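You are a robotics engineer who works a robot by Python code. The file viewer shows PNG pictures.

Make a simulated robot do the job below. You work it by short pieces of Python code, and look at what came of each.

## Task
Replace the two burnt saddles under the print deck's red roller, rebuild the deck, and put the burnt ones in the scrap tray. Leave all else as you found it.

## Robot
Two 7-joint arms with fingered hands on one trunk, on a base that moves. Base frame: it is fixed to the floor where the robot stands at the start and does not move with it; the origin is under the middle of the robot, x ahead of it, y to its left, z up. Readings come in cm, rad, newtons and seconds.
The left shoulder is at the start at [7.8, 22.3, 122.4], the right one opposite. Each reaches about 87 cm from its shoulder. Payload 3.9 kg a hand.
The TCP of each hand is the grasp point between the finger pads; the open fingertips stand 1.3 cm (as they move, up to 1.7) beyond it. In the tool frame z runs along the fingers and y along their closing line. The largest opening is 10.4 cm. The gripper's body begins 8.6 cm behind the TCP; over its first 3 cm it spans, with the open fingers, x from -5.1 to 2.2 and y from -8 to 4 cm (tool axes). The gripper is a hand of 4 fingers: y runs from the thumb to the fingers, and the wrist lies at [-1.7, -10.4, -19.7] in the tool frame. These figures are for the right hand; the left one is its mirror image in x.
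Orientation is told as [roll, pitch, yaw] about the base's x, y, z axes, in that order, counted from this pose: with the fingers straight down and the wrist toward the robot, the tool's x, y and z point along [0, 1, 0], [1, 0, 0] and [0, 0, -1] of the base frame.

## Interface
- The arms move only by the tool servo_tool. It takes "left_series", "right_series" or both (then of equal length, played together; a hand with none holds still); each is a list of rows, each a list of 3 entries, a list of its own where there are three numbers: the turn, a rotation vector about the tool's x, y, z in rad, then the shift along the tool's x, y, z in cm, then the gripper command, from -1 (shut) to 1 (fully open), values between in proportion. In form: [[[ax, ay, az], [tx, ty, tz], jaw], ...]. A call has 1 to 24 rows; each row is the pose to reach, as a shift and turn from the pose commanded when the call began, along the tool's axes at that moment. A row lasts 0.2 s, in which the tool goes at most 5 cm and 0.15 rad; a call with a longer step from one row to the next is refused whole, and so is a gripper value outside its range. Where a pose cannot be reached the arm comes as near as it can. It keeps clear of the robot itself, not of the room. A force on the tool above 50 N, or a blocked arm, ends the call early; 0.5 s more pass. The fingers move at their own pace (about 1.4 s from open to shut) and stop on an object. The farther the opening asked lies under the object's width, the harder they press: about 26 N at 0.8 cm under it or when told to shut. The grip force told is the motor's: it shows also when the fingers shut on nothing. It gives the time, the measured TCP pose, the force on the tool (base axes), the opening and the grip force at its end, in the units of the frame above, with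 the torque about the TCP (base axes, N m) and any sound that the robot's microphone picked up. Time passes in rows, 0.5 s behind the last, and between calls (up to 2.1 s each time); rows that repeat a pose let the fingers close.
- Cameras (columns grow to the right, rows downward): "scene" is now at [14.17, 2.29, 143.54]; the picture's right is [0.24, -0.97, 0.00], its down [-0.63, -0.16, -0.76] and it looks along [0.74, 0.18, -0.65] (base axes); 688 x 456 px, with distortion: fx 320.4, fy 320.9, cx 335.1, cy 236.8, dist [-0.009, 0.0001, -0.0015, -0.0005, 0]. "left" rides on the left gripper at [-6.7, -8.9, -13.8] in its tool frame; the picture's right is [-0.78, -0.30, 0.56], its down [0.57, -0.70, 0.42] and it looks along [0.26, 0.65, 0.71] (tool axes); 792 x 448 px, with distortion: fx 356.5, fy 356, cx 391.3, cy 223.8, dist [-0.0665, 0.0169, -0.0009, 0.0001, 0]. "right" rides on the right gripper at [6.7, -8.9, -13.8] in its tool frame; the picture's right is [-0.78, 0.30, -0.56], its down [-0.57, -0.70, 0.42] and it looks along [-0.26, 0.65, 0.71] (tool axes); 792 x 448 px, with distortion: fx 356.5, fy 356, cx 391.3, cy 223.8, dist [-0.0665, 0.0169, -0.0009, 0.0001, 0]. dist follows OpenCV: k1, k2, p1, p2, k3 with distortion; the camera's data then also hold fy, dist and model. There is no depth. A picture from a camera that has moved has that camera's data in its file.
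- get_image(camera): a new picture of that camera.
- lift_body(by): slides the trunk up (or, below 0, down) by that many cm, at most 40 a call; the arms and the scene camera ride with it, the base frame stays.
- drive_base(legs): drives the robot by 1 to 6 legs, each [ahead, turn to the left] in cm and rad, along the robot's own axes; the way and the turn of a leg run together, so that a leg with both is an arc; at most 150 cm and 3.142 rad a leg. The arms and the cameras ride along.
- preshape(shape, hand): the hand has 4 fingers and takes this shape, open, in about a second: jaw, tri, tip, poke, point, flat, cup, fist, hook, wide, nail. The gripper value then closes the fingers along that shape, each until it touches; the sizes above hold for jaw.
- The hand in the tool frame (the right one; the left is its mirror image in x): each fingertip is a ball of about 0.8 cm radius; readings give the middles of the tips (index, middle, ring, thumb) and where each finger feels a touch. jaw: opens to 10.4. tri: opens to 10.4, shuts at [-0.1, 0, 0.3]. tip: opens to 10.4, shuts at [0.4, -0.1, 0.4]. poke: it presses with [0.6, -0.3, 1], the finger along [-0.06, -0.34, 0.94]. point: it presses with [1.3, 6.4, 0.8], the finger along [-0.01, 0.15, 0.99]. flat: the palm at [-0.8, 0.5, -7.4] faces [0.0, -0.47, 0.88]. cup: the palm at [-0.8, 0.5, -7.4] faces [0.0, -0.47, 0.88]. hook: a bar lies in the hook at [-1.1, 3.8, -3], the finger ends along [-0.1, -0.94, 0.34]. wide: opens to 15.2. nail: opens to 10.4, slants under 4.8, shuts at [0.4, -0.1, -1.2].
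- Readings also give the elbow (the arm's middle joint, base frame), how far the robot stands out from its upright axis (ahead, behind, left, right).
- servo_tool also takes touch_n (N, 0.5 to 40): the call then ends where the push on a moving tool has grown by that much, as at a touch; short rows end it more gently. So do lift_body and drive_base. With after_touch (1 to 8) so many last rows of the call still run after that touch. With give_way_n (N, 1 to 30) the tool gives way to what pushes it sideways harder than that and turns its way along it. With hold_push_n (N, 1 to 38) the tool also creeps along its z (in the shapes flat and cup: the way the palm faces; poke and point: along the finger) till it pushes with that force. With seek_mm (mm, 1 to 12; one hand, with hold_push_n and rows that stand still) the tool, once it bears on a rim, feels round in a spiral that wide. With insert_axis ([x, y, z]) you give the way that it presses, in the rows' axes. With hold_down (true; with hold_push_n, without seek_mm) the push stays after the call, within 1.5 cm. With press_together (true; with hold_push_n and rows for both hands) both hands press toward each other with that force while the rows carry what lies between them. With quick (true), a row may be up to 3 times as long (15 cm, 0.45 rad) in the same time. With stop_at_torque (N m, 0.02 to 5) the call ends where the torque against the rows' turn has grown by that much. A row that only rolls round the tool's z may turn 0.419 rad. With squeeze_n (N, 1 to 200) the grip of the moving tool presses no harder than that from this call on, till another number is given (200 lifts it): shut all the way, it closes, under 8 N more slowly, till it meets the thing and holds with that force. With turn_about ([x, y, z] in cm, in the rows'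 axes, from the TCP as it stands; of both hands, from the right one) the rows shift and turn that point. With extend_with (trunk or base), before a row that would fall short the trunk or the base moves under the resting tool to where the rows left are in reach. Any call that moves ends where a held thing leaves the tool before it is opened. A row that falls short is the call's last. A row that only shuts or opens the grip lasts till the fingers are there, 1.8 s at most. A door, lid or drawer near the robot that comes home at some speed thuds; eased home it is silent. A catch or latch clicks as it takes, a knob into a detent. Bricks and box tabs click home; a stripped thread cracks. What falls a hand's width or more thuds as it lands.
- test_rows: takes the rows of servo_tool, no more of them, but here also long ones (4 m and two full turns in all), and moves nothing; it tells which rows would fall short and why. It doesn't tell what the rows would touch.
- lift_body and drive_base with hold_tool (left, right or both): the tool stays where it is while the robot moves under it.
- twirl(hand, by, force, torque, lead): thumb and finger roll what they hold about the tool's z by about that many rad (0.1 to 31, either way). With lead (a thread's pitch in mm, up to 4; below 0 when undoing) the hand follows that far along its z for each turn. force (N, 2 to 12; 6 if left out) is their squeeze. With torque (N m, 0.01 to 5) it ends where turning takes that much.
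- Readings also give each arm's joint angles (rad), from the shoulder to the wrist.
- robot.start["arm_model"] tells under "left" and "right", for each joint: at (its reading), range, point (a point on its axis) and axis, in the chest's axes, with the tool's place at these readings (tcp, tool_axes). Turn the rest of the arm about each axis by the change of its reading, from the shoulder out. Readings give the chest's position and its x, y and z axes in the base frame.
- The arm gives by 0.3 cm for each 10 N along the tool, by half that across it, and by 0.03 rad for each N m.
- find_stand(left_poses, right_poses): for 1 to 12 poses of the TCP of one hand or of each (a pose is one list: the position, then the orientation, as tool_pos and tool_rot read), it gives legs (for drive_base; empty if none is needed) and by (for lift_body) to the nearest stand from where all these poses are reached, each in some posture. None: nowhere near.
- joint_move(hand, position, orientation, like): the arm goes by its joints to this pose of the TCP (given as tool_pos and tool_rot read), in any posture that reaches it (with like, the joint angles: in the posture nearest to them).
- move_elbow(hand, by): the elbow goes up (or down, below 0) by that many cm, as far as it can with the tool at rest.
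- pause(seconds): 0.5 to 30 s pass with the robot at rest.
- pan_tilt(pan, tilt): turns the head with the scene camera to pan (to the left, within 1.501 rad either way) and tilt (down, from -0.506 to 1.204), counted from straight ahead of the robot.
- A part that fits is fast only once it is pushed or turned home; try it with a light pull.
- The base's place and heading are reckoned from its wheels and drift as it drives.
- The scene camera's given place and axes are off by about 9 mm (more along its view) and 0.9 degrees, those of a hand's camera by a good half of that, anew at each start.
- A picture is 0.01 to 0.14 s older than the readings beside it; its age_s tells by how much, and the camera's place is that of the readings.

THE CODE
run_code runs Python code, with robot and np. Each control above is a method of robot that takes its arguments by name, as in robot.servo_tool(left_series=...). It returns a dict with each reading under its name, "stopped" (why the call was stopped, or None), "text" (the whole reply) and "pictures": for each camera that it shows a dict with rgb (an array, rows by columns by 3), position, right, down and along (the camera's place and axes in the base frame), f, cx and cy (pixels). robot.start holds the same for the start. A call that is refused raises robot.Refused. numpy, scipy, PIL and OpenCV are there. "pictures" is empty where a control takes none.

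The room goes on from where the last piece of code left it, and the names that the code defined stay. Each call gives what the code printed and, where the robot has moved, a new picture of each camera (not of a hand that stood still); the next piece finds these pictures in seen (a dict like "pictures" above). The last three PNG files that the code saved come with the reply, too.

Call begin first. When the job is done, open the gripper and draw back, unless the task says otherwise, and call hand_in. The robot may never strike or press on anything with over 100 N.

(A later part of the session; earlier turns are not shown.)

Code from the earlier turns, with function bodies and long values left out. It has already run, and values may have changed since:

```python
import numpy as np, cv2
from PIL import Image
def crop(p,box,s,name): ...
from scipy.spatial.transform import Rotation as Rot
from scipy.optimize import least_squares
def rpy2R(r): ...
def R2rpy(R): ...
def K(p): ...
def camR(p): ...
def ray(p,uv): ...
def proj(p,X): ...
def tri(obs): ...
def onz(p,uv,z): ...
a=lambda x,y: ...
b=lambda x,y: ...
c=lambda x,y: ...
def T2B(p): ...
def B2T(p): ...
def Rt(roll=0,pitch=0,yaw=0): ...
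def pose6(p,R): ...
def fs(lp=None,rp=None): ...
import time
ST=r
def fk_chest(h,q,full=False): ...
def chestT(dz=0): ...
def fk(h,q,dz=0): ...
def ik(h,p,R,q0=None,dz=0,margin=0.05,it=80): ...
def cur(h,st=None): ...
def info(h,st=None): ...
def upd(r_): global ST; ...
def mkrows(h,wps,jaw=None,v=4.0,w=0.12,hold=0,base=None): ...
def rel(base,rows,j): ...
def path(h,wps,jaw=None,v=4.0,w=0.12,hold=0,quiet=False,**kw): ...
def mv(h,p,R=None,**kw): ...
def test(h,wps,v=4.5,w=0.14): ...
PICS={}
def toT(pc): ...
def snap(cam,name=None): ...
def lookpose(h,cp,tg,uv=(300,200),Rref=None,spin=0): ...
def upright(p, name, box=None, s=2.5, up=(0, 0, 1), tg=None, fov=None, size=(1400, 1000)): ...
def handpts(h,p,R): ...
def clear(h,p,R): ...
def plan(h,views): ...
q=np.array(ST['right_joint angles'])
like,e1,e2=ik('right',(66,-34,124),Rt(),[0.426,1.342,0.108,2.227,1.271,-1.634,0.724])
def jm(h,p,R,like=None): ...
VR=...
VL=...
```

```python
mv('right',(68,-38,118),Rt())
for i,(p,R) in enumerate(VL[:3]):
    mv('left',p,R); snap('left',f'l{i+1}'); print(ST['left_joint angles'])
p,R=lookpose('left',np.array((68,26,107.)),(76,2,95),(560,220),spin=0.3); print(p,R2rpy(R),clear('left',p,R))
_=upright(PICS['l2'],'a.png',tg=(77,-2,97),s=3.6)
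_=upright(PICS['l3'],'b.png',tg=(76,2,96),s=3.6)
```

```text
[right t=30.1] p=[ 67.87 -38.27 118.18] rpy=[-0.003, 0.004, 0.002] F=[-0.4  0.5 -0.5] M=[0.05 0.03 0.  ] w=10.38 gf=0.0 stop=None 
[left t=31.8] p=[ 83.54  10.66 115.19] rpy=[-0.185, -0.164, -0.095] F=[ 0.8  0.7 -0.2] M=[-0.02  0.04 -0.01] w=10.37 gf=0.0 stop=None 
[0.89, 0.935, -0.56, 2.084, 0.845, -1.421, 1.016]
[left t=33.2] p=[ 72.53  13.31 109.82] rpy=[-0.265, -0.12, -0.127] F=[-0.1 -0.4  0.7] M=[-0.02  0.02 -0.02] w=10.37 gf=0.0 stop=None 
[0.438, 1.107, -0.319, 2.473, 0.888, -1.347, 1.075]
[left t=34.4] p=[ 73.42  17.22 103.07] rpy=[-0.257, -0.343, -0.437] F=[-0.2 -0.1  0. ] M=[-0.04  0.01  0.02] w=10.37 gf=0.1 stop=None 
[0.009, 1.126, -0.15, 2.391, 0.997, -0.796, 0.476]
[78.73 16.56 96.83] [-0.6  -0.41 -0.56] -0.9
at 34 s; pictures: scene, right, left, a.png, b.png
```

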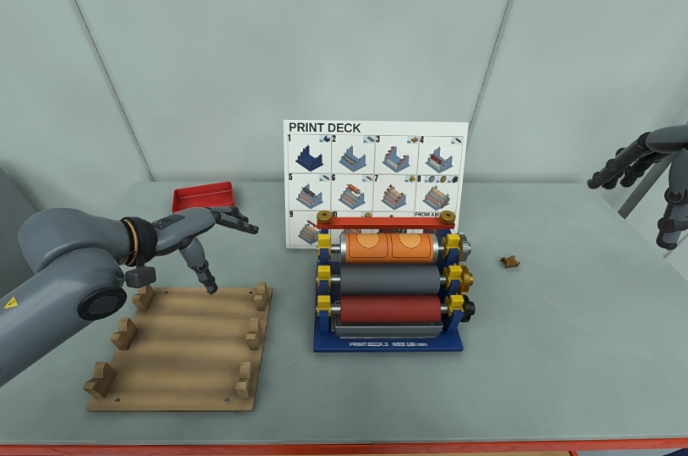

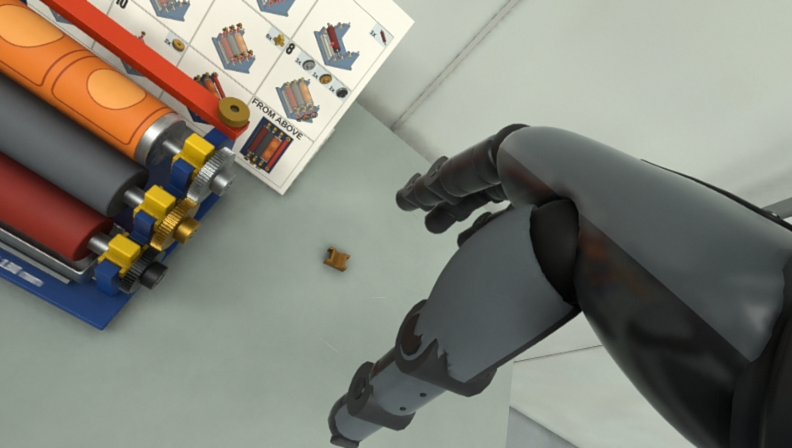

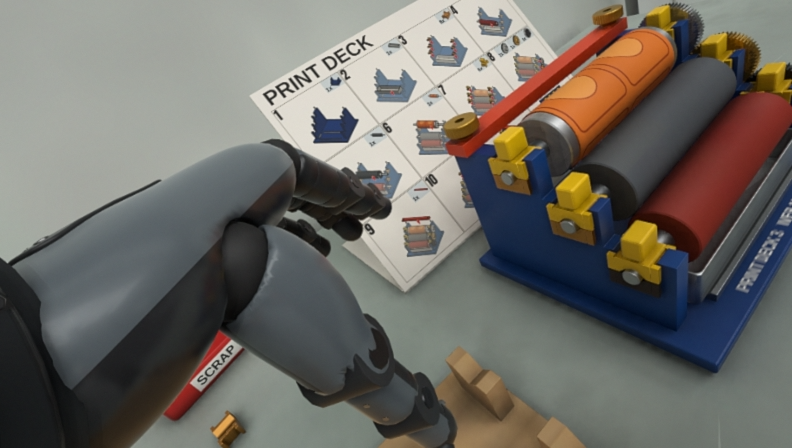

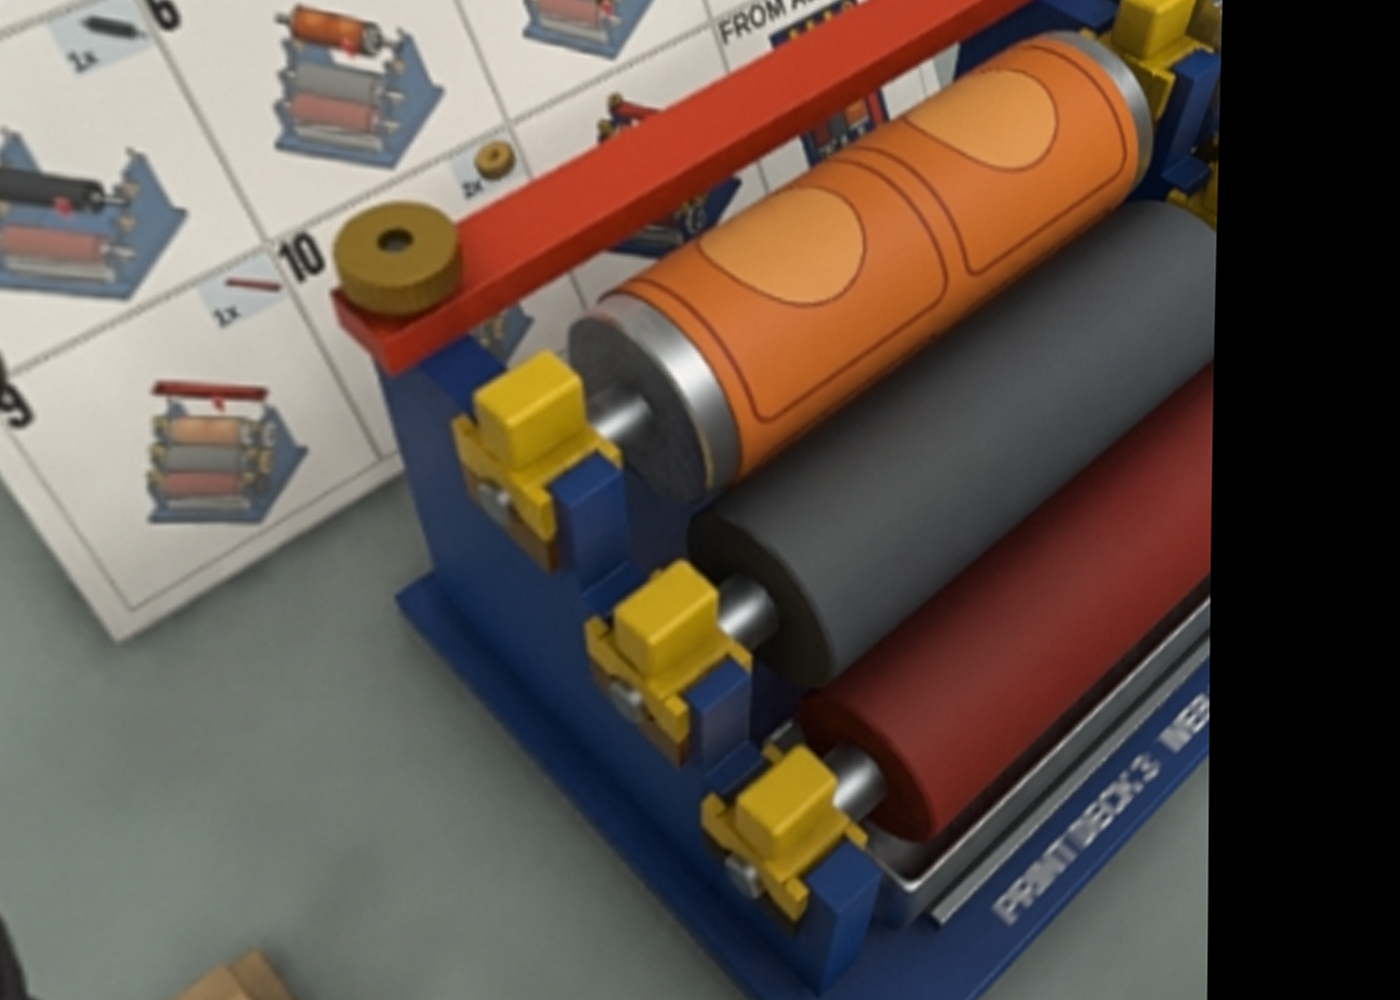

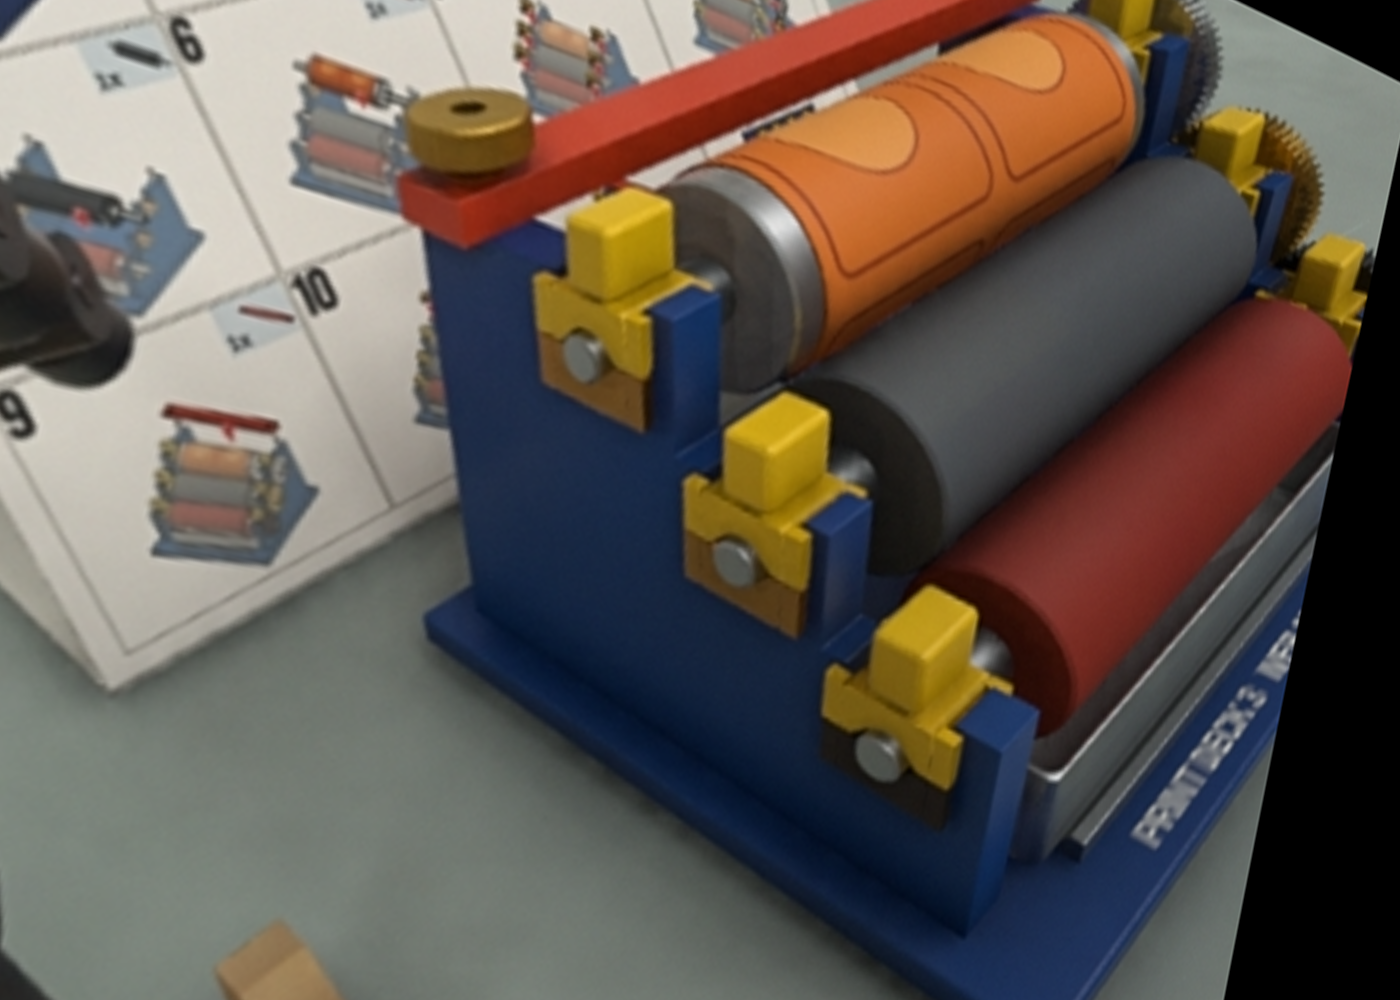

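```python
VL=plan('left',[((69,25,111),(76,2,95),(560,220),0.3),
 ((62,22,126),(76,14,90),(560,220),0.2),
 ((62,26,124),(70,25,90),(560,240),0.0),
 ((76,32,112),(94,35,88),(520,200),0),
 ((74,22,124),(96,4,97),(560,200),0.6),
 ((72,4,130),(96,-4,99),(530,220),-0.5),
 ])
test('left',VL)
```

```text
[78.72 16.95 98.81] [-0.54 -0.27 -0.57] [ 0.32  1.03 -0.29  1.91  1.69 -0.89 -0.05] err 0.0 clear 1.9
[ 70.98  26.26 111.54] [-0.02  0.08 -0.24] [ 0.3   1.64 -0.04  2.36  1.46 -1.22  0.69] err 0.0 clear 4.1
[ 67.76  33.13 109.04] [0.04 0.21 0.01] [-0.1   1.63  0.29  2.34  1.42 -1.38  0.78] err 0.0 clear 12.2
[84.95 40.86 99.79] [ 0.12 -0.06  0.08] [ 0.46  1.35 -0.53  1.85  0.83 -1.04  0.73] err 0.0 clear 4.1
[ 88.54  21.05 114.23] [ 0.12 -0.29 -0.66] [ 0.82  1.2  -0.51  1.9   1.25 -0.97  0.13] err 0.0 clear 6.0
[ 80.14   7.26 114.81] [-0.42  0.    0.34] [ 0.94  0.91 -0.65  2.19  0.8  -1.61  1.65] err 0.0 clear 6.3
every row is in reach
left fingertips at the last pose, as now bent (base frame): [[80.5, 31.5, 115.0], [79.4, 33.2, 113.9], [78.0, 35.1, 113.3], [70.2, 25.5, 114.7]]
at 34 s; pictures: scene
```

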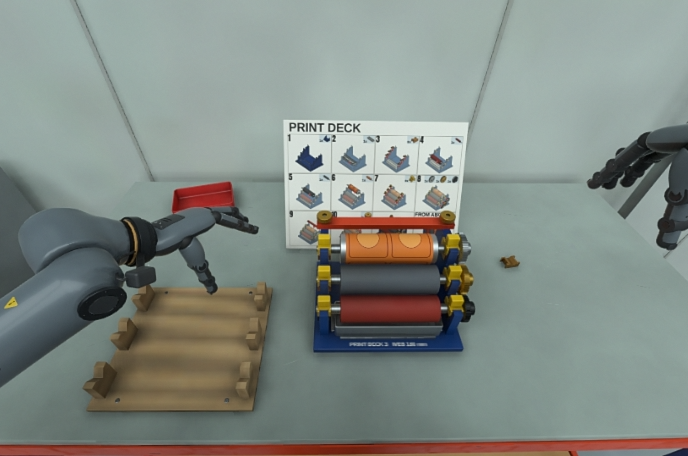

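```python
for i,(p,R) in enumerate(VL):
    mv('left',p,R); snap('left',f'l{i+4}')
_=upright(PICS['l4'],'a.png',tg=(76,2,96),s=4)
_=upright(PICS['l6'],'b.png',tg=(69,25,89),s=2.6,up=(1,0,0))
_=upright(PICS['l7'],'c.png',tg=(97,35,88),s=4)
```

```text
[left t=35.7] p=[78.59 16.78 98.77] rpy=[-0.547, -0.273, -0.571] F=[-0.3 -1.1 -0.6] M=[-0.02 -0.    0.04] w=10.37 gf=0.0 stop=None 
[left t=37.7] p=[ 71.12  26.29 111.7 ] rpy=[-0.015, 0.078, -0.235] F=[ 0.1 -0.2  0. ] M=[ 0.   -0.02 -0.03] w=10.37 gf=0.1 stop=None 
[left t=38.7] p=[ 67.79  33.35 109.06] rpy=[0.04, 0.215, 0.005] F=[-0.1 -0.3  0.4] M=[-0.01 -0.01  0.  ] w=10.37 gf=0.0 stop=None 
[left t=40.4] p=[84.84 40.74 99.93] rpy=[0.121, -0.058, 0.078] F=[-0.2  0.6  0.5] M=[-0.01  0.   -0.01] w=10.38 gf=0.1 stop=None 
[left t=42.3] p=[ 88.38  21.12 113.89] rpy=[0.126, -0.29, -0.657] F=[ 0.1 -0.5 -0.4] M=[-0.01 -0.01  0.03] w=10.38 gf=0.0 stop=None 
[left t=44.7] p=[ 80.29   7.04 114.93] rpy=[-0.426, -0.002, 0.338] F=[-0.  -0.4  0.1] M=[-0.03 -0.03 -0.02] w=10.38 gf=0.0 stop=None
at 45 s; pictures: scene, left, a.png, b.png, c.png
```

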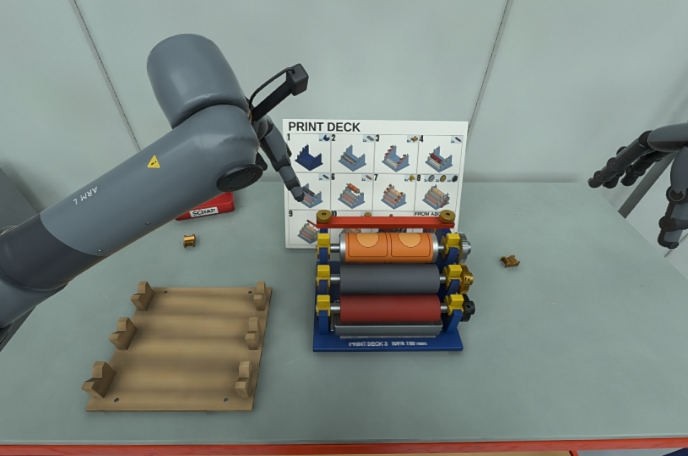

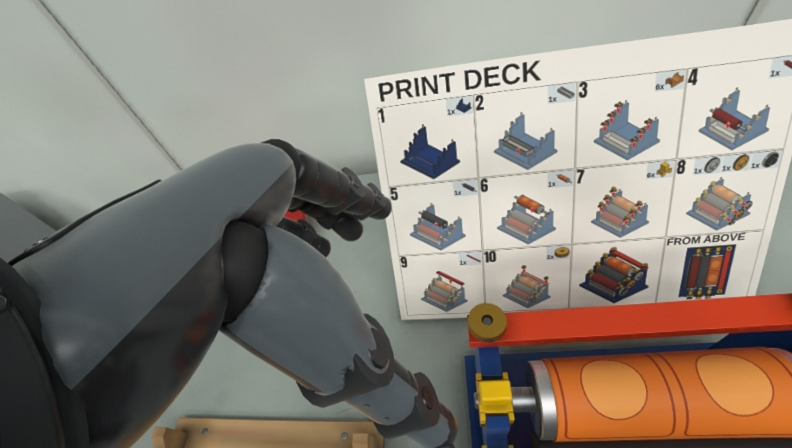

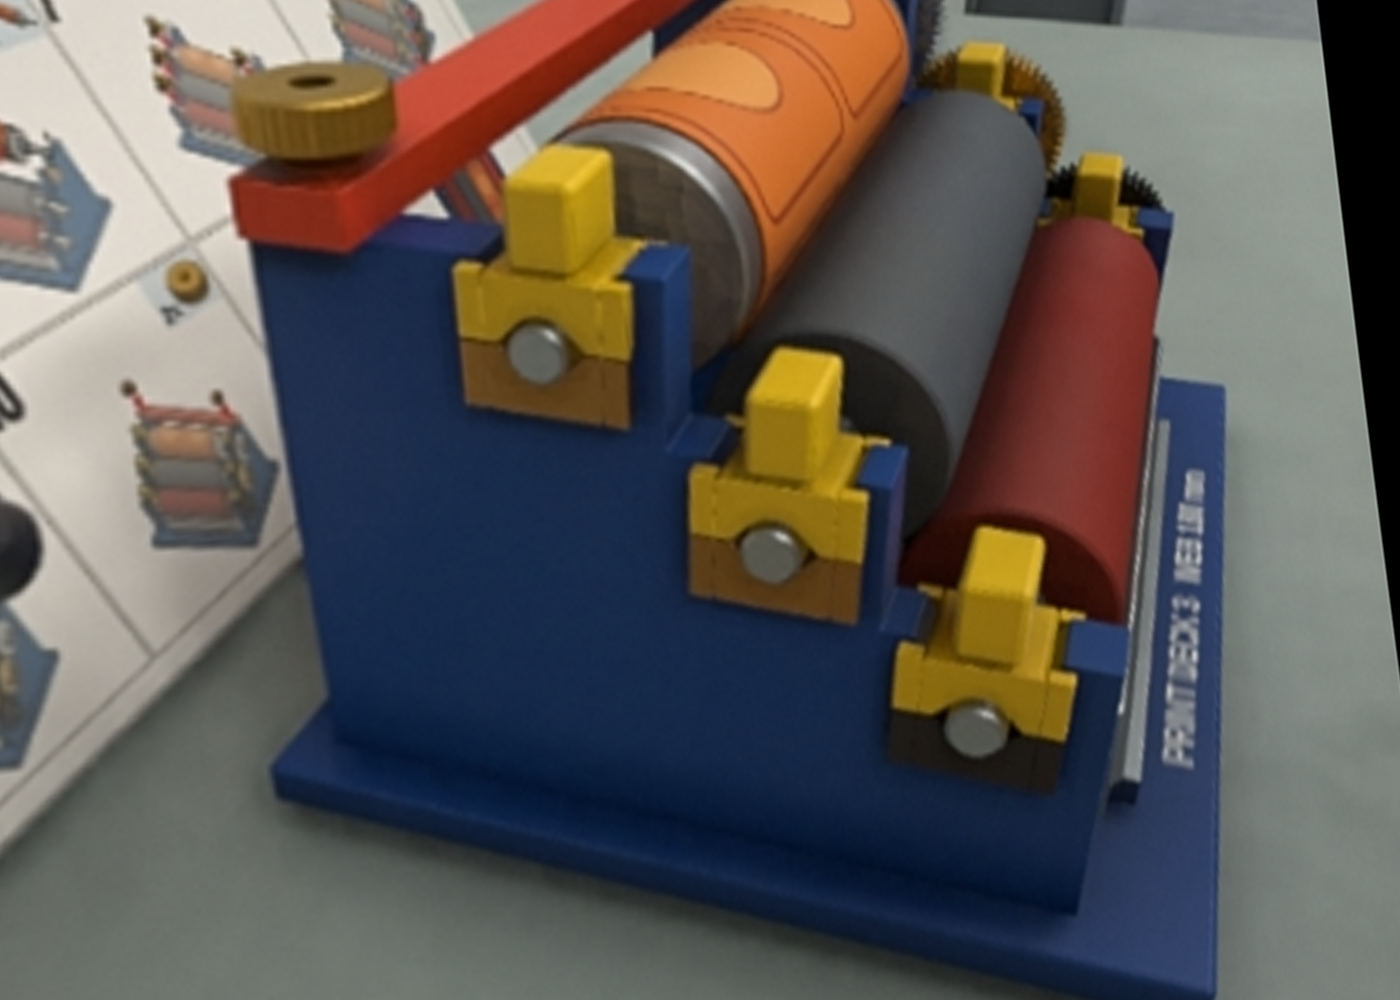

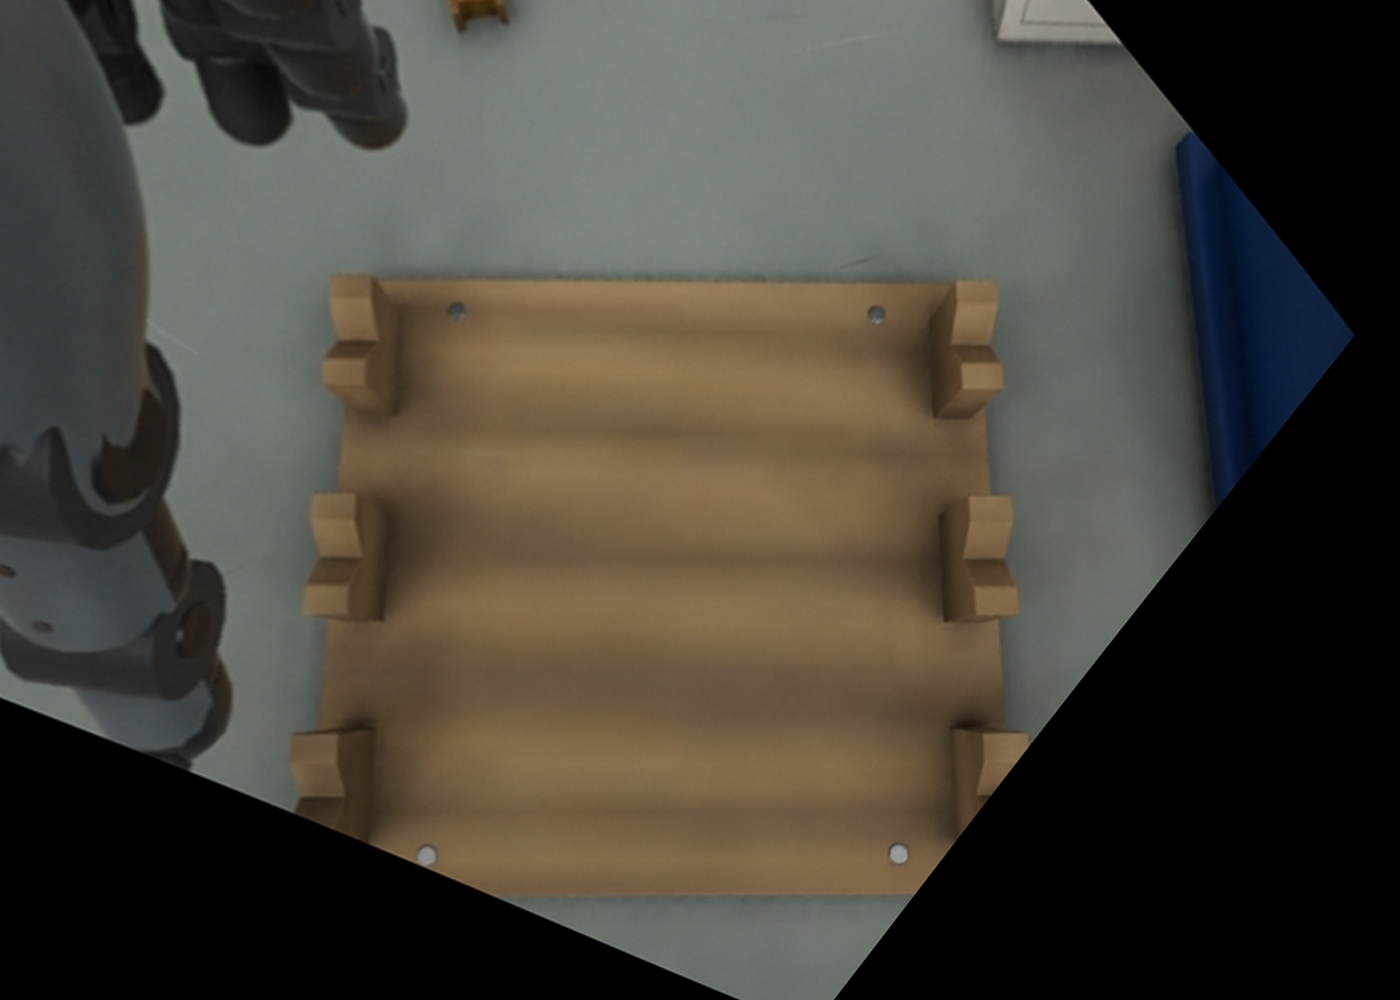

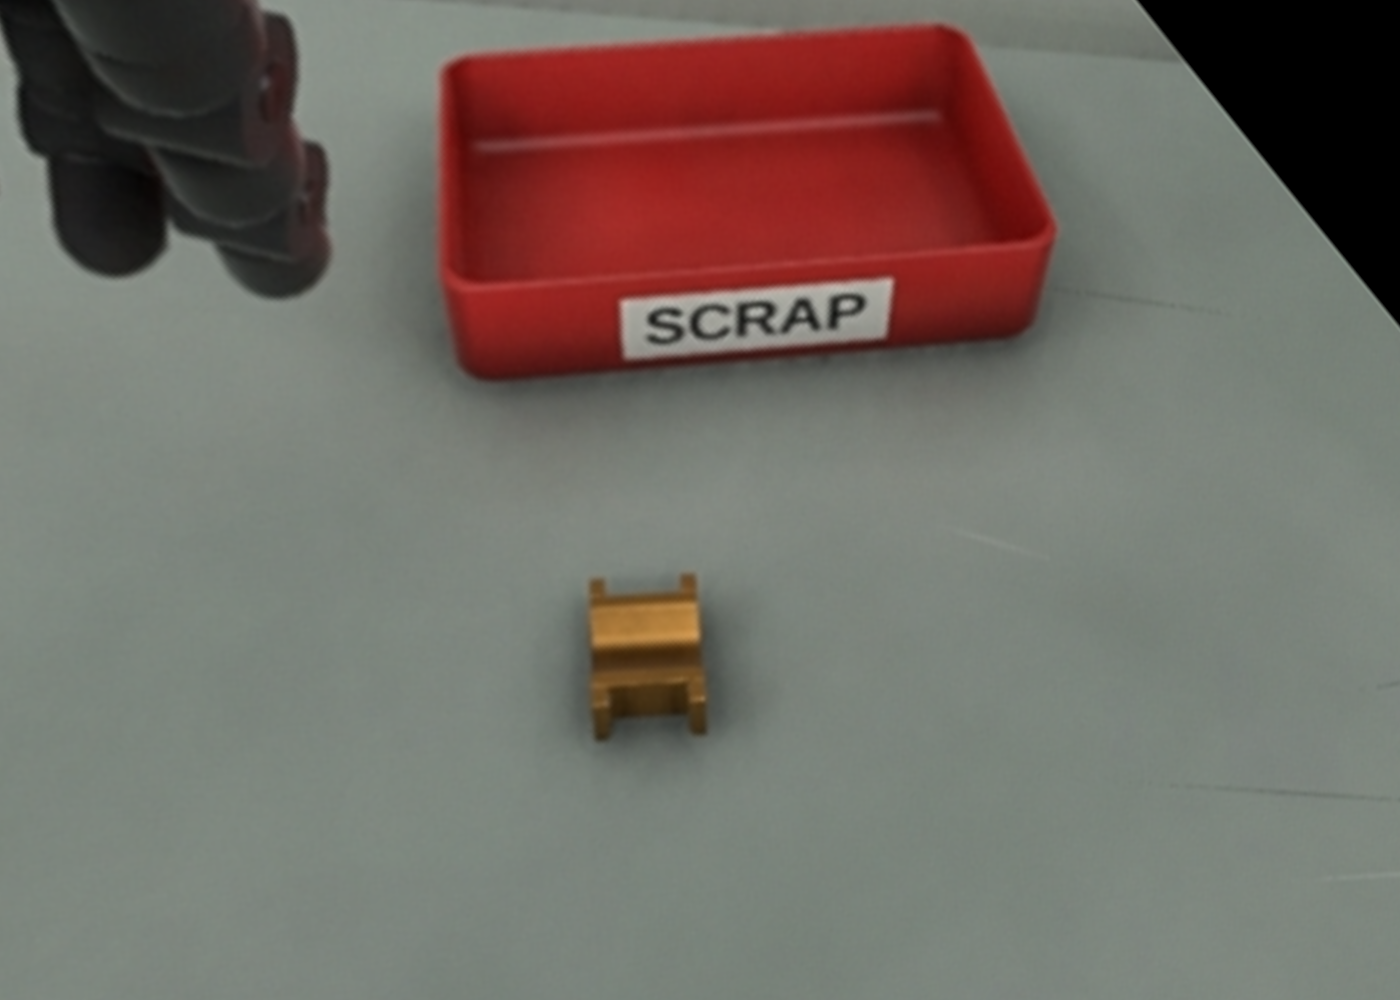

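```python
TL,_e=tri([(PICS['l9'],(365,78)),(PICS['l3'],(249,96)),(PICS['r9'],(408,15))]);print(TL,_e)
BL,_e=tri([(PICS['l9'],(400,320)),(PICS['l3'],(404,293)),(PICS['r0'],(174,122))]);print(BL,_e)
BR,_e=tri([(PICS['r9'],(352,360)),(PICS['r5'],(297,219)),(PICS['r4'],(367,195))]);print(BR,_e)
ex=(BR-BL);ex[2]=0;Wb=np.linalg.norm(ex);ex/=Wb; ey=BL-TL; ey-=ex*(ey@ex); Hb=np.linalg.norm(ey); ey/=Hb; print(Wb,Hb,ex,ey)
SC=25
def planewarp(p,O,ex,ey,W,H,sc):
    xs,ys=np.meshgrid(np.arange(int(W*sc))/sc,np.arange(int(H*sc))/sc)
    X=O+xs[...,None]*ex+ys[...,None]*ey
    Xc=(X-p['position'])@camR(p).T; z=np.maximum(Xc[...,2],1e-3); x=Xc[...,0]/z;y=Xc[...,1]/z; r2=x*x+y*y
    k1,k2,p1,p2,k3=p['dist']; d=1+k1*r2+k2*r2*r2
    u=p['f']*(x*d+2*p1*x*y+p2*(r2+2*x*x))+p['cx']; v=p['fy']*(y*d+p1*(r2+2*y*y)+2*p2*x*y)+p['cy']
    u[r2>3]=-9
    return cv2.remap(p['rgb'],u.astype('f4'),v.astype('f4'),cv2.INTER_CUBIC),u,v
O=TL-ex*2-ey*2
WP={n:planewarp(p,O,ex,ey,Wb+4,Hb+4,SC) for n,p in PICS.items()}
sift=cv2.SIFT_create(contrastThreshold=0.02)
KP={}
for n in WP:
    g=cv2.cvtColor(WP[n][0],cv2.COLOR_RGB2GRAY); KP[n]=sift.detectAndCompute(g,None)
HH={}
for n in WP:
    k0,d0=KP['l9'];k1,d1=KP[n]
    if d1 is None or len(k1)<10: continue
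    ms=cv2.BFMatcher().knnMatch(d0,d1,k=2)
    g=[m for m,m2 in ms if m.distance<0.8*m2.distance and np.linalg.norm(np.subtract(k0[m.queryIdx].pt,k1[m.trainIdx].pt))<70]
    if len(g)<10: print(n,'few',len(g)); continue
    A=np.float32([k0[m.queryIdx].pt for m in g]);B=np.float32([k1[m.trainIdx].pt for m in g])
    Hm,inl=cv2.findHomography(A,B,cv2.RANSAC,2.5); print(n,len(g),int(inl.sum())); 
    if inl.sum()>=12: HH[n]=Hm
Image.fromarray(np.vstack([np.hstack([WP['l9'][0],WP['r2'][0]]),np.hstack([WP['l3'][0],WP['s0'][0]])])).resize((1400,1050)).save('a.png')
```

```text
[106.9   11.06 112.37] [1.1, 3.1, 3.1]
[91.88 11.49 86.49] [1.2, 3.4, 3.9]
[ 90.19 -30.29  88.53] [1.2, 1.0, 0.8]
41.81326165625843 29.920240405074107 [-0.04 -1.    0.  ] [-0.5   0.02 -0.86]
s0 219 170
r0 400 361
l0 159 148
r1 697 644
r2 714 669
r3 550 516
r4 356 325
r5 418 379
r6 444 397
r7 375 323
r8 14 11
r9 436 370
l1 886 820
l2 602 549
l3 417 374
l4 355 322
l5 145 130
l6 few 3
l8 589 549
l9 2160 2160
at 45 s; pictures: a.png
```

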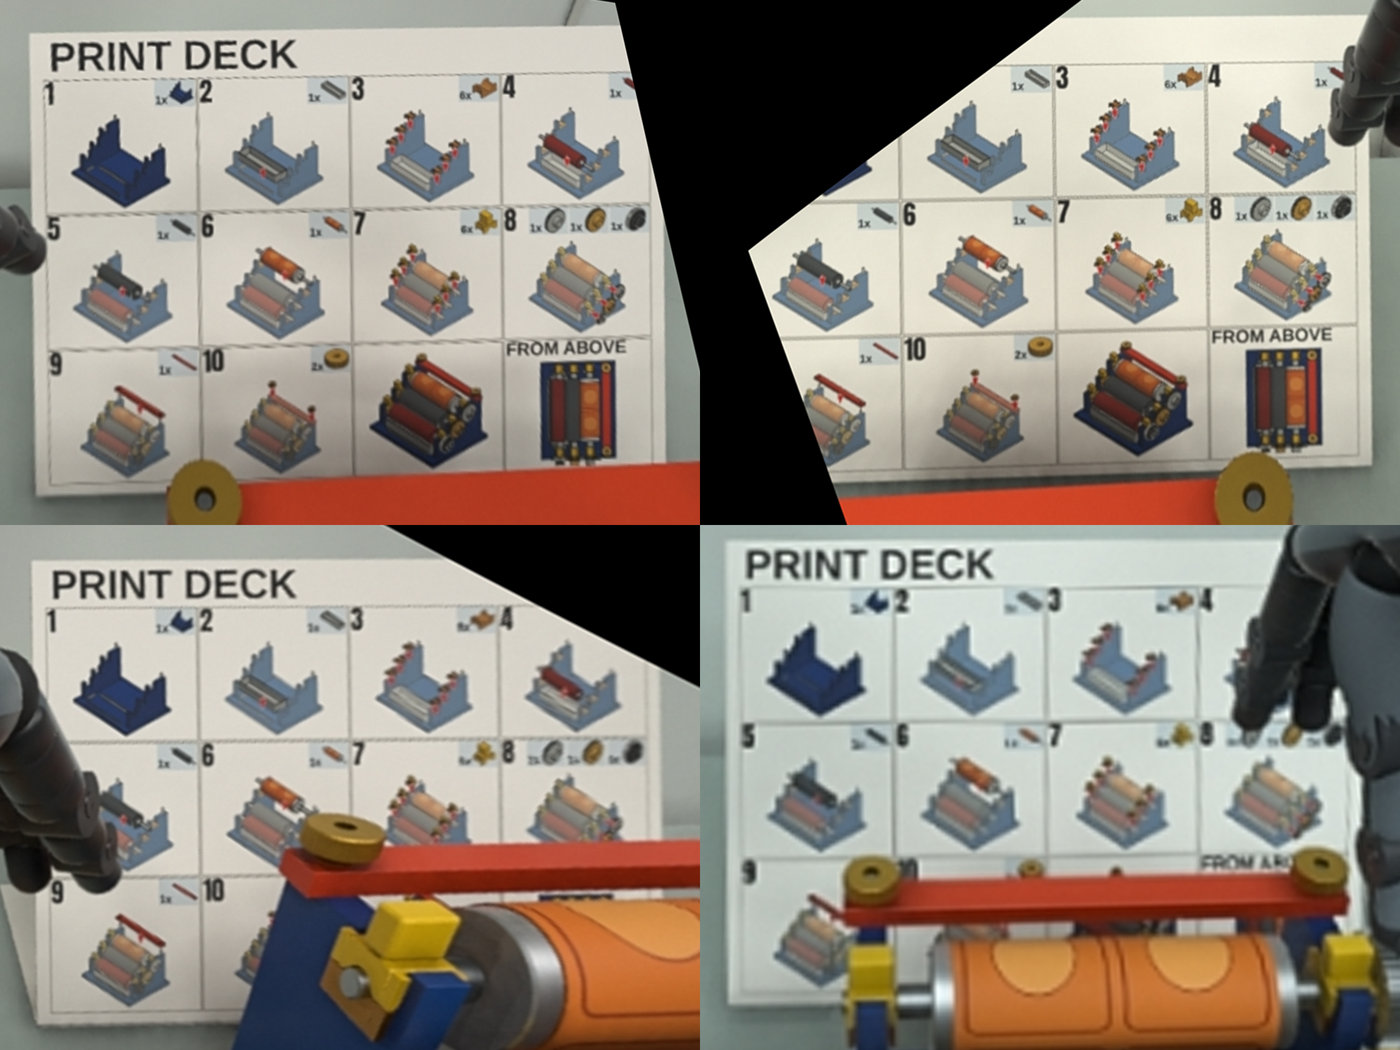

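```python
from scipy.sparse import lil_matrix
gref=cv2.cvtColor(WP['l9'][0],cv2.COLOR_RGB2GRAY)
mask=np.zeros_like(gref); mask[60:740,70:1030]=255
FP=cv2.goodFeaturesToTrack(cv2.GaussianBlur(gref,(0,0),2),140,0.03,35,mask=mask,blockSize=11)[:,0]
def matchboard(wp,Hm):
    g=cv2.cvtColor(wp[0],cv2.COLOR_RGB2GRAY)
    gw=cv2.warpPerspective(g,Hm,gref.shape[::-1],flags=cv2.INTER_CUBIC|cv2.WARP_INVERSE_MAP)
    gr=cv2.GaussianBlur(gref,(0,0),1.0); out=[]
    for j,(x,y) in enumerate(FP.astype(int)):
        t=gr[y-22:y+23,x-22:x+23]; s=gw[y-27:y+28,x-27:x+28]
        if s.shape!=(55,55) or s.min()<3: continue
        m=cv2.matchTemplate(s,t,cv2.TM_CCOEFF_NORMED); _,mx,_,(a_,b_)=cv2.minMaxLoc(m)
        if mx<0.88 or a_ in(0,10) or b_ in(0,10): continue
        dx=0.5*(m[b_,a_-1]-m[b_,a_+1])/(m[b_,a_-1]-2*mx+m[b_,a_+1]); dy=0.5*(m[b_-1,a_]-m[b_+1,a_])/(m[b_-1,a_]-2*mx+m[b_+1,a_])
        q_=Hm@[x+a_-5+dx,y+b_-5+dy,1]; q_=q_[:2]/q_[2]
        u=cv2.getRectSubPix(wp[1].astype('f4'),(1,1),tuple(map(float,q_)))[0,0]; v=cv2.getRectSubPix(wp[2].astype('f4'),(1,1),tuple(map(float,q_)))[0,0]
        out.append((j,u,v))
    return np.array(out)
OBS={n:matchboard(WP[n],HH[n]) for n in HH}
print({n:len(o) for n,o in OBS.items()})
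def fproj(p,X,Rc,pc):
    Xc=(X-pc)@Rc.T; x=Xc[:,0]/Xc[:,2];y=Xc[:,1]/Xc[:,2]; r2=x*x+y*y
    k1,k2,p1,p2,k3=p['dist']; d=1+k1*r2+k2*r2*r2
    return np.c_[p['f']*(x*d+2*p1*x*y+p2*(r2+2*x*x))+p['cx'],p['fy']*(y*d+p1*(r2+2*y*y)+2*p2*x*y)+p['cy']]
def corr(p,m,e=None):
    Rc=camR(p); pc=np.array(p['position'])+Rc.T@m[3:]; Rc=Rot.from_rotvec(m[:3]).as_matrix()@Rc
    if e is not None:
        pc=pc+e[3:]; Rc=Rc@Rot.from_rotvec(e[:3]).as_matrix()
    return Rc,pc
names=[n for n in OBS if len(OBS[n])>5]; CI={'left':0,'right':1,'scene':2}; nz=np.cross(ex,ey)
NF=len(FP)
def unpack(x):
    return x[:18].reshape(3,6),x[18:21],x[21:21+6*len(names)].reshape(-1,6),x[21+6*len(names):].reshape(-1,2)
def bpts(pl,xy): return O+xy[:,:1]*ex+xy[:,1:]*ey+(pl[0]+pl[1]*(xy[:,:1]-22)/20+pl[2]*(xy[:,1:]-17)/20)*nz
def res(x):
    M,pl,E,xy=unpack(x); X=bpts(pl,xy); out=[]
    for i,n in enumerate(names):
        p=PICS[n]; Rc,pc=corr(p,M[CI[p['cam']]],E[i]); o=OBS[n]
        out.append(((fproj(p,X[o[:,0].astype(int)],Rc,pc)-o[:,1:])/0.3).ravel())
    out.append((E/np.array([.002]*3+[.09]*3)).ravel()); out.append((M/np.array([.012]*3+[.6]*3)).ravel()); out.append(((xy-FP/SC)/5).ravel())
    return np.concatenate(out)
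x0=np.r_[np.zeros(21+6*len(names)),(FP/SC).ravel()]
t0=time.time(); sol=least_squares(res,x0,loss='soft_l1',x_scale='jac',max_nfev=25); print(time.time()-t0)
M,pl,E,xy=unpack(sol.x)
np.set_printoptions(precision=3)
print(M); print(pl)
rr=res(sol.x); k=0
for i,n in enumerate(names):
    m=2*len(OBS[n]); print(n,round(float(np.sqrt(np.mean(rr[k:k+m]**2))*0.3),2),E[i]); k+=m
C=np.linalg.inv(sol.jac.T@sol.jac); print(np.sqrt(np.diag(C))[:21])
np.set_printoptions(precision=2)
```

```text
{'s0': 94, 'r0': 81, 'l0': 28, 'r1': 113, 'r2': 106, 'r3': 83, 'r4': 39, 'r5': 81, 'r6': 80, 'r7': 85, 'r9': 93, 'l1': 130, 'l2': 101, 'l3': 98, 'l4': 96, 'l5': 20, 'l8': 110, 'l9': 139}
45.05777668952942
[[ 0.     0.     0.001  0.005 -0.025  0.003]
 [ 0.002 -0.     0.003 -0.083  0.033  0.061]
 [ 0.008 -0.001  0.008  0.068  0.14   0.166]]
[ 0.033  0.399 -0.029]
s0 0.08 [ 0.003 -0.001  0.001 -0.044 -0.044 -0.061]
r0 0.06 [ 0.003 -0.003 -0.    -0.063 -0.034 -0.284]
l0 0.08 [ 0.     0.001 -0.001  0.066 -0.046 -0.057]
r1 0.1 [ 0.002 -0.003  0.001 -0.197 -0.022 -0.324]
r2 0.13 [-0.001 -0.005 -0.001 -0.182  0.234 -0.301]
r3 0.08 [ 0.002 -0.002 -0.001 -0.23  -0.003 -0.319]
r4 0.07 [ 0.002 -0.005 -0.002 -0.006  0.146 -0.269]
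r5 0.08 [ 0.001 -0.001 -0.001  0.151  0.126 -0.347]
r6 0.08 [ 0.002 -0.004  0.002  0.045  0.512 -0.167]
r7 0.11 [ 0.002 -0.004  0.003 -0.227  0.527 -0.016]
r9 0.09 [ 0.001 -0.001  0.     0.076  0.152 -0.145]
l1 0.07 [-0.    -0.    -0.002  0.006  0.034 -0.04 ]
l2 0.07 [-0.     0.001  0.    -0.027  0.025  0.046]
l3 0.09 [ 0.001  0.003 -0.     0.099  0.019  0.136]
l4 0.13 [ 0.002 -0.     0.     0.031 -0.124  0.078]
l5 0.05 [-0.     0.001 -0.     0.049  0.004  0.02 ]
l8 0.06 [ 0.003 -0.     0.001 -0.051 -0.133 -0.079]
l9 0.12 [-0.    -0.001 -0.001 -0.01   0.001  0.047]
[0.002 0.002 0.002 0.124 0.13  0.155 0.002 0.002 0.002 0.149 0.169 0.203 0.006 0.005 0.004 0.311 0.415 0.246 0.17  0.046 0.037]
at 45 s; pictures: none, as the robot has not moved
```

```python
def GN(f,x,it=6,eps=1e-5,verbose=True):
    for k in range(it):
        r_=f(x); J=np.empty((len(r_),len(x)))
        for i in range(len(x)):
            d=x.copy(); d[i]+=eps; J[:,i]=(f(d)-r_)/eps
        dx=np.linalg.solve(J.T@J+1e-9*np.eye(len(x)),-J.T@r_); x=x+dx
        if verbose: print(round(float(r_@r_),1),end=' ')
        if np.abs(dx).max()<1e-4: break
    return x,J
xs,J=GN(res,sol.x,5)
M,pl,E,xy=unpack(xs)
np.set_printoptions(precision=4)
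print();print(M); print(pl)
np.set_printoptions(precision=3)
rr=res(xs); k=0
for i,n in enumerate(names):
    m=2*len(OBS[n]); print(n,round(float(np.sqrt(np.mean(rr[k:k+m]**2))*0.3),2),E[i]); k+=m
np.set_printoptions(precision=2)
```

```text
549.7 150.3 139.9 
[[ 0.003   0.0057  0.0017  0.1071 -0.1872 -0.0992]
 [-0.0004 -0.0033  0.0041 -0.2249  0.469   0.1772]
 [ 0.0066 -0.0065  0.0084 -0.0763  0.3699 -0.0717]]
[0.4549 0.5054 0.0556]
s0 0.06 [ 0.    -0.    -0.    -0.007  0.002 -0.005]
r0 0.04 [ 0.    -0.    -0.     0.008 -0.01  -0.03 ]
l0 0.05 [ 0.     0.    -0.001  0.003 -0.001 -0.008]
r1 0.06 [-0.    -0.    -0.     0.015 -0.069  0.017]
r2 0.06 [-0.002  0.    -0.001 -0.058  0.138  0.016]
r3 0.05 [ 0.002 -0.    -0.    -0.079 -0.098 -0.017]
r4 0.04 [-0.    -0.001  0.001  0.01  -0.063 -0.077]
r5 0.07 [ 0.     0.002  0.     0.078  0.036 -0.017]
r6 0.06 [-0.    -0.    -0.     0.063  0.068 -0.08 ]
r7 0.08 [ 0.    -0.001 -0.001 -0.032 -0.046  0.056]
r9 0.07 [ 0.     0.001 -0.    -0.058  0.014  0.098]
l1 0.05 [-0.     0.    -0.001  0.04   0.044 -0.072]
l2 0.04 [-0.     0.     0.001 -0.067  0.03   0.024]
l3 0.06 [-0.001  0.002  0.     0.026  0.062  0.089]
l4 0.06 [ 0.    -0.001  0.001  0.024 -0.035  0.001]
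l5 0.05 [-0.001 -0.    -0.001 -0.01   0.041  0.011]
l8 0.03 [ 0.    -0.     0.001 -0.005 -0.013 -0.081]
l9 0.04 [ 0.    -0.001 -0.001  0.049 -0.092  0.074]
at 45 s; pictures: none, as the robot has not moved
```

```python
MM={c_:M[i] for c_,i in CI.items()}; BX=bpts(pl,xy)
RAW=dict(PICS)
def fix(p,e=None):
    Rc,pc=corr(p,MM[p['cam']],e); d=dict(p); d.update(position=pc,right=Rc[0],down=Rc[1],along=Rc[2]); return d
for n in RAW: PICS[n]=fix(RAW[n],E[names.index(n)] if n in names else None)
def snap(cam,name=None):
    r_=robot.get_image(camera=cam); d=toT(r_['pictures'][cam]); d['cam']=cam; d=fix(d); d['st']=ST
    if name: PICS[name]=d
    return d
def U(n,tg,s,up=(0,0,1),size=(1400,1000),src=None):
    src=src or RAW; u=upright(src[n],None,tg=tg,s=s,up=up,size=size)
    def f(x,y):
        o,d=ray(u,(x,y)); return PICS[n],proj(src[n],o+d*30)[0]
    return f
l4=U('l4',(76,2,96),4); l3=U('l3',(76,2,96),3.6); r7=U('r7',(76,-22,96),3.6); r6=U('r6',(77,-20,96),3.6); l2=U('l2',(77,-2,97),3.6); r4=U('r4',(76,-16,96),3); r3=U('r3',(78,-14,98),3)
G={}
def T_(n,*obs): G[n],e=tri(obs); print(n,G[n],e)
T_('L3',l4(537,354),l3(583,358));T_('L2',l4(772,554),l3(735,565));T_('L1',l4(976,730),l3(878,757))
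T_('R3',r7(961,383),r6(959,476));T_('R2',r7(693,607),r6(765,692));T_('R1',r7(457,803),r6(589,887))
T_('nutL',l4(314,81),l3(468,107),l2(395,240));T_('nutR',r7(1137,61),r6(1040,147),r4(1082,221),r3(1104,449))
T_('wLf',l4(1077,913),l3(964,936),l2(822,992));T_('wLb',l4(335,738),l3(476,610),l2(441,593))
T_('wRf',r7(336,918),r6(444,966),r4(733,932));T_('wRb',r7(1098,763),r6(1000,676))
T_('pLof',l4(1122,676),l3(1001,749),l2(833,906));T_('pLob',l4(1066,668),l3(959,728),l2(806,879));T_('pLif',l4(1130,627),l3(1038,708),l2(880,865));T_('pLib',l4(1072,621),l3(996,688))
T_('pRof',r7(291,657),r6(404,796));T_('pRob',r7(351,649),r6(454,777));T_('pRif',r7(289,614),r6(372,748));T_('pRib',r7(348,607),r6(423,729))
T_('bBL',l4(273,768),l3(426,617),l2(397,597));T_('bBR',r7(1165,786),r6(1054,672));T_('bBRlow',r7(1162,820),r6(1052,694));T_('bBLlow',l4(275,797),l3(427,638))
T_('barLof',l4(346,196),l3(463,202),l2(385,341));T_('barLob',l4(231,181),l3(399,178),l2(332,292));T_('barRof',r7(1107,176),r6(1034,261),r4(1095,309));T_('barRob',r7(1218,160),r6(1112,226))
T_('barLoflow',l4(352,252),l3(466,248),l2(391,373))
```

```text
L3 [78.95  2.85 99.33] [0.1, 0.1]
L2 [74.26  2.9  95.81] [0.3, 0.3]
L1 [70.03  2.86 92.52] [0.0, 0.0]
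R3 [ 79.14 -26.19  99.35] [0.0, 0.0]
R2 [ 74.54 -26.23  95.78] [0.1, 0.1]
R1 [ 70.27 -26.26  92.49] [0.2, 0.2]
nutL [ 83.8    1.54 103.67] [0.2, 0.2, 0.1]
nutR [ 84.02 -22.45 103.66] [0.4, 0.1, 0.2, 0.4]
wLf [67.51  2.02 87.33] [1.1, 1.1, 0.6]
wLb [85.37  2.29 87.53] [0.5, 0.6, 0.3]
wRf [ 67.73 -23.29  87.51] [0.5, 0.1, 0.3]
wRb [ 84.74 -24.05  88.26] [1.8, 1.5]
pLof [67.58  2.14 93.99] [1.4, 0.7, 1.7]
pLob [68.58  2.11 93.88] [0.5, 0.0, 0.4]
pLif [67.55  0.62 94.06] [1.3, 0.1, 1.2]
pLib [68.6   0.57 93.9 ] [0.2, 0.2]
pRof [ 67.73 -23.3   94.04] [0.2, 0.2]
pRob [ 68.78 -23.45  94.11] [0.6, 0.5]
pRif [ 67.68 -21.72  93.97] [0.5, 0.5]
pRib [ 68.78 -21.87  94.03] [0.6, 0.6]
bBL [86.43  3.44 87.29] [0.1, 0.1, 0.0]
bBR [ 86.54 -24.42  87.56] [0.2, 0.2]
bBRlow [ 86.66 -24.45  86.53] [0.0, 0.0]
bBLlow [86.55  3.45 86.33] [0.0, 0.0]
barLof [ 82.62   2.92 102.08] [1.0, 0.2, 0.7]
barLob [ 84.99   2.95 102.05] [0.2, 0.3, 0.2]
barRof [ 82.97 -23.77 101.95] [0.7, 1.0, 1.3]
barRob [ 85.09 -23.91 102.13] [0.1, 0.0]
barLoflow [ 82.63   2.98 100.98] [1.0, 0.4, 0.9]
at 45 s; pictures: none, as the robot has not moved
```

```python
DY=0.0085; D0=np.array([70.13,-10.48,0]); RD=Rot.from_euler('z',DY).as_matrix()
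def D(x,y,z): return D0+RD@np.array([x,y,z],float)
def toD(p): return (np.array(p,float)-D0)@RD
for n in G: print(n,toD(G[n]),end='; ')
def rect(p,O,ex,ey,W,H,sc,name=None,lab=(0,0),sg=(1,1),step=1,grid=True):
    im=planewarp(p,np.array(O,float),np.array(ex,float),np.array(ey,float),W,H,sc)[0].copy()
    if grid:
        ov=im.copy()
        for i in np.arange(0,W+.01,step):
            cv2.line(ov,(int(round(i*sc)),0),(int(round(i*sc)),im.shape[0]),(0,255,255),1)
        for i in np.arange(0,H+.01,step):
            cv2.line(ov,(0,int(round(i*sc))),(im.shape[1],int(round(i*sc))),(0,255,255),1)
        im=cv2.addWeighted(ov,0.35,im,0.65,0)
        for i in np.arange(0,W+.01,step): cv2.putText(im,f'{lab[0]+sg[0]*i:g}',(int(i*sc)+2,14),0,0.45,(255,255,255),1,cv2.LINE_AA)
        for i in np.arange(0,H+.01,step): cv2.putText(im,f'{lab[1]+sg[1]*i:g}',(2,int(i*sc)-2),0,0.45,(255,255,255),1,cv2.LINE_AA)
    if name: Image.fromarray(im).save(name)
    return im
def side(p,y,x0,x1,z0,z1,sc,name=None,**k): return rect(p,D(x0,y,z1),RD[:,0],(0,0,-1),x1-x0,z1-z0,sc,name,lab=(x0,z1),sg=(1,-1),**k)
def top(p,z,x0,x1,y0,y1,sc,name=None,**k): return rect(p,D(x1,y1,z),-RD[:,1],-RD[:,0],y1-y0,x1-x0,sc,name,lab=(y1,x1),sg=(-1,-1),**k)
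def front(p,x,y0,y1,z0,z1,sc,name=None,**k): return rect(p,D(x,y1,z1),-RD[:,1],(0,0,-1),y1-y0,z1-z0,sc,name,lab=(y1,z1),sg=(-1,-1),**k)
_=side(PICS['l4'],13.1,-4,16,89,105,70,'a.png')
_=side(PICS['l4'],12.7,-4,16,89,105,70,'b.png')
_=side(PICS['l3'],9.5,-4,16,89,105,70,'c.png')
```

```text
L3 [ 8.94 13.25 99.33]; L2 [ 4.25 13.35 95.81]; L1 [ 0.01 13.34 92.52]; R3 [  8.88 -15.79  99.35]; R2 [  4.27 -15.79  95.78]; R1 [  0.01 -15.78  92.49]; nutL [ 13.77  11.9  103.67]; nutR [ 13.79 -12.09 103.66]; wLf [-2.51 12.52 87.33]; wLb [15.35 12.64 87.53]; wRf [ -2.51 -12.79  87.51]; wRb [ 14.49 -13.7   88.26]; pLof [-2.44 12.64 93.99]; pLob [-1.45 12.6  93.88]; pLif [-2.49 11.12 94.06]; pLib [-1.44 11.07 93.9 ]; pRof [ -2.51 -12.79  94.04]; pRob [ -1.46 -12.96  94.11]; pRif [ -2.55 -11.22  93.97]; pRib [ -1.44 -11.38  94.03]; bBL [16.42 13.78 87.29]; bBR [ 16.29 -14.08  87.56]; bBRlow [ 16.41 -14.11  86.53]; bBLlow [16.54 13.79 86.33]; barLof [ 12.6   13.29 102.08]; barLob [ 14.97  13.3  102.05]; barRof [ 12.73 -13.4  101.95]; barRob [ 14.84 -13.55 102.13]; barLoflow [ 12.61  13.36 100.98];
at 45 s; pictures: a.png, b.png, c.png
```

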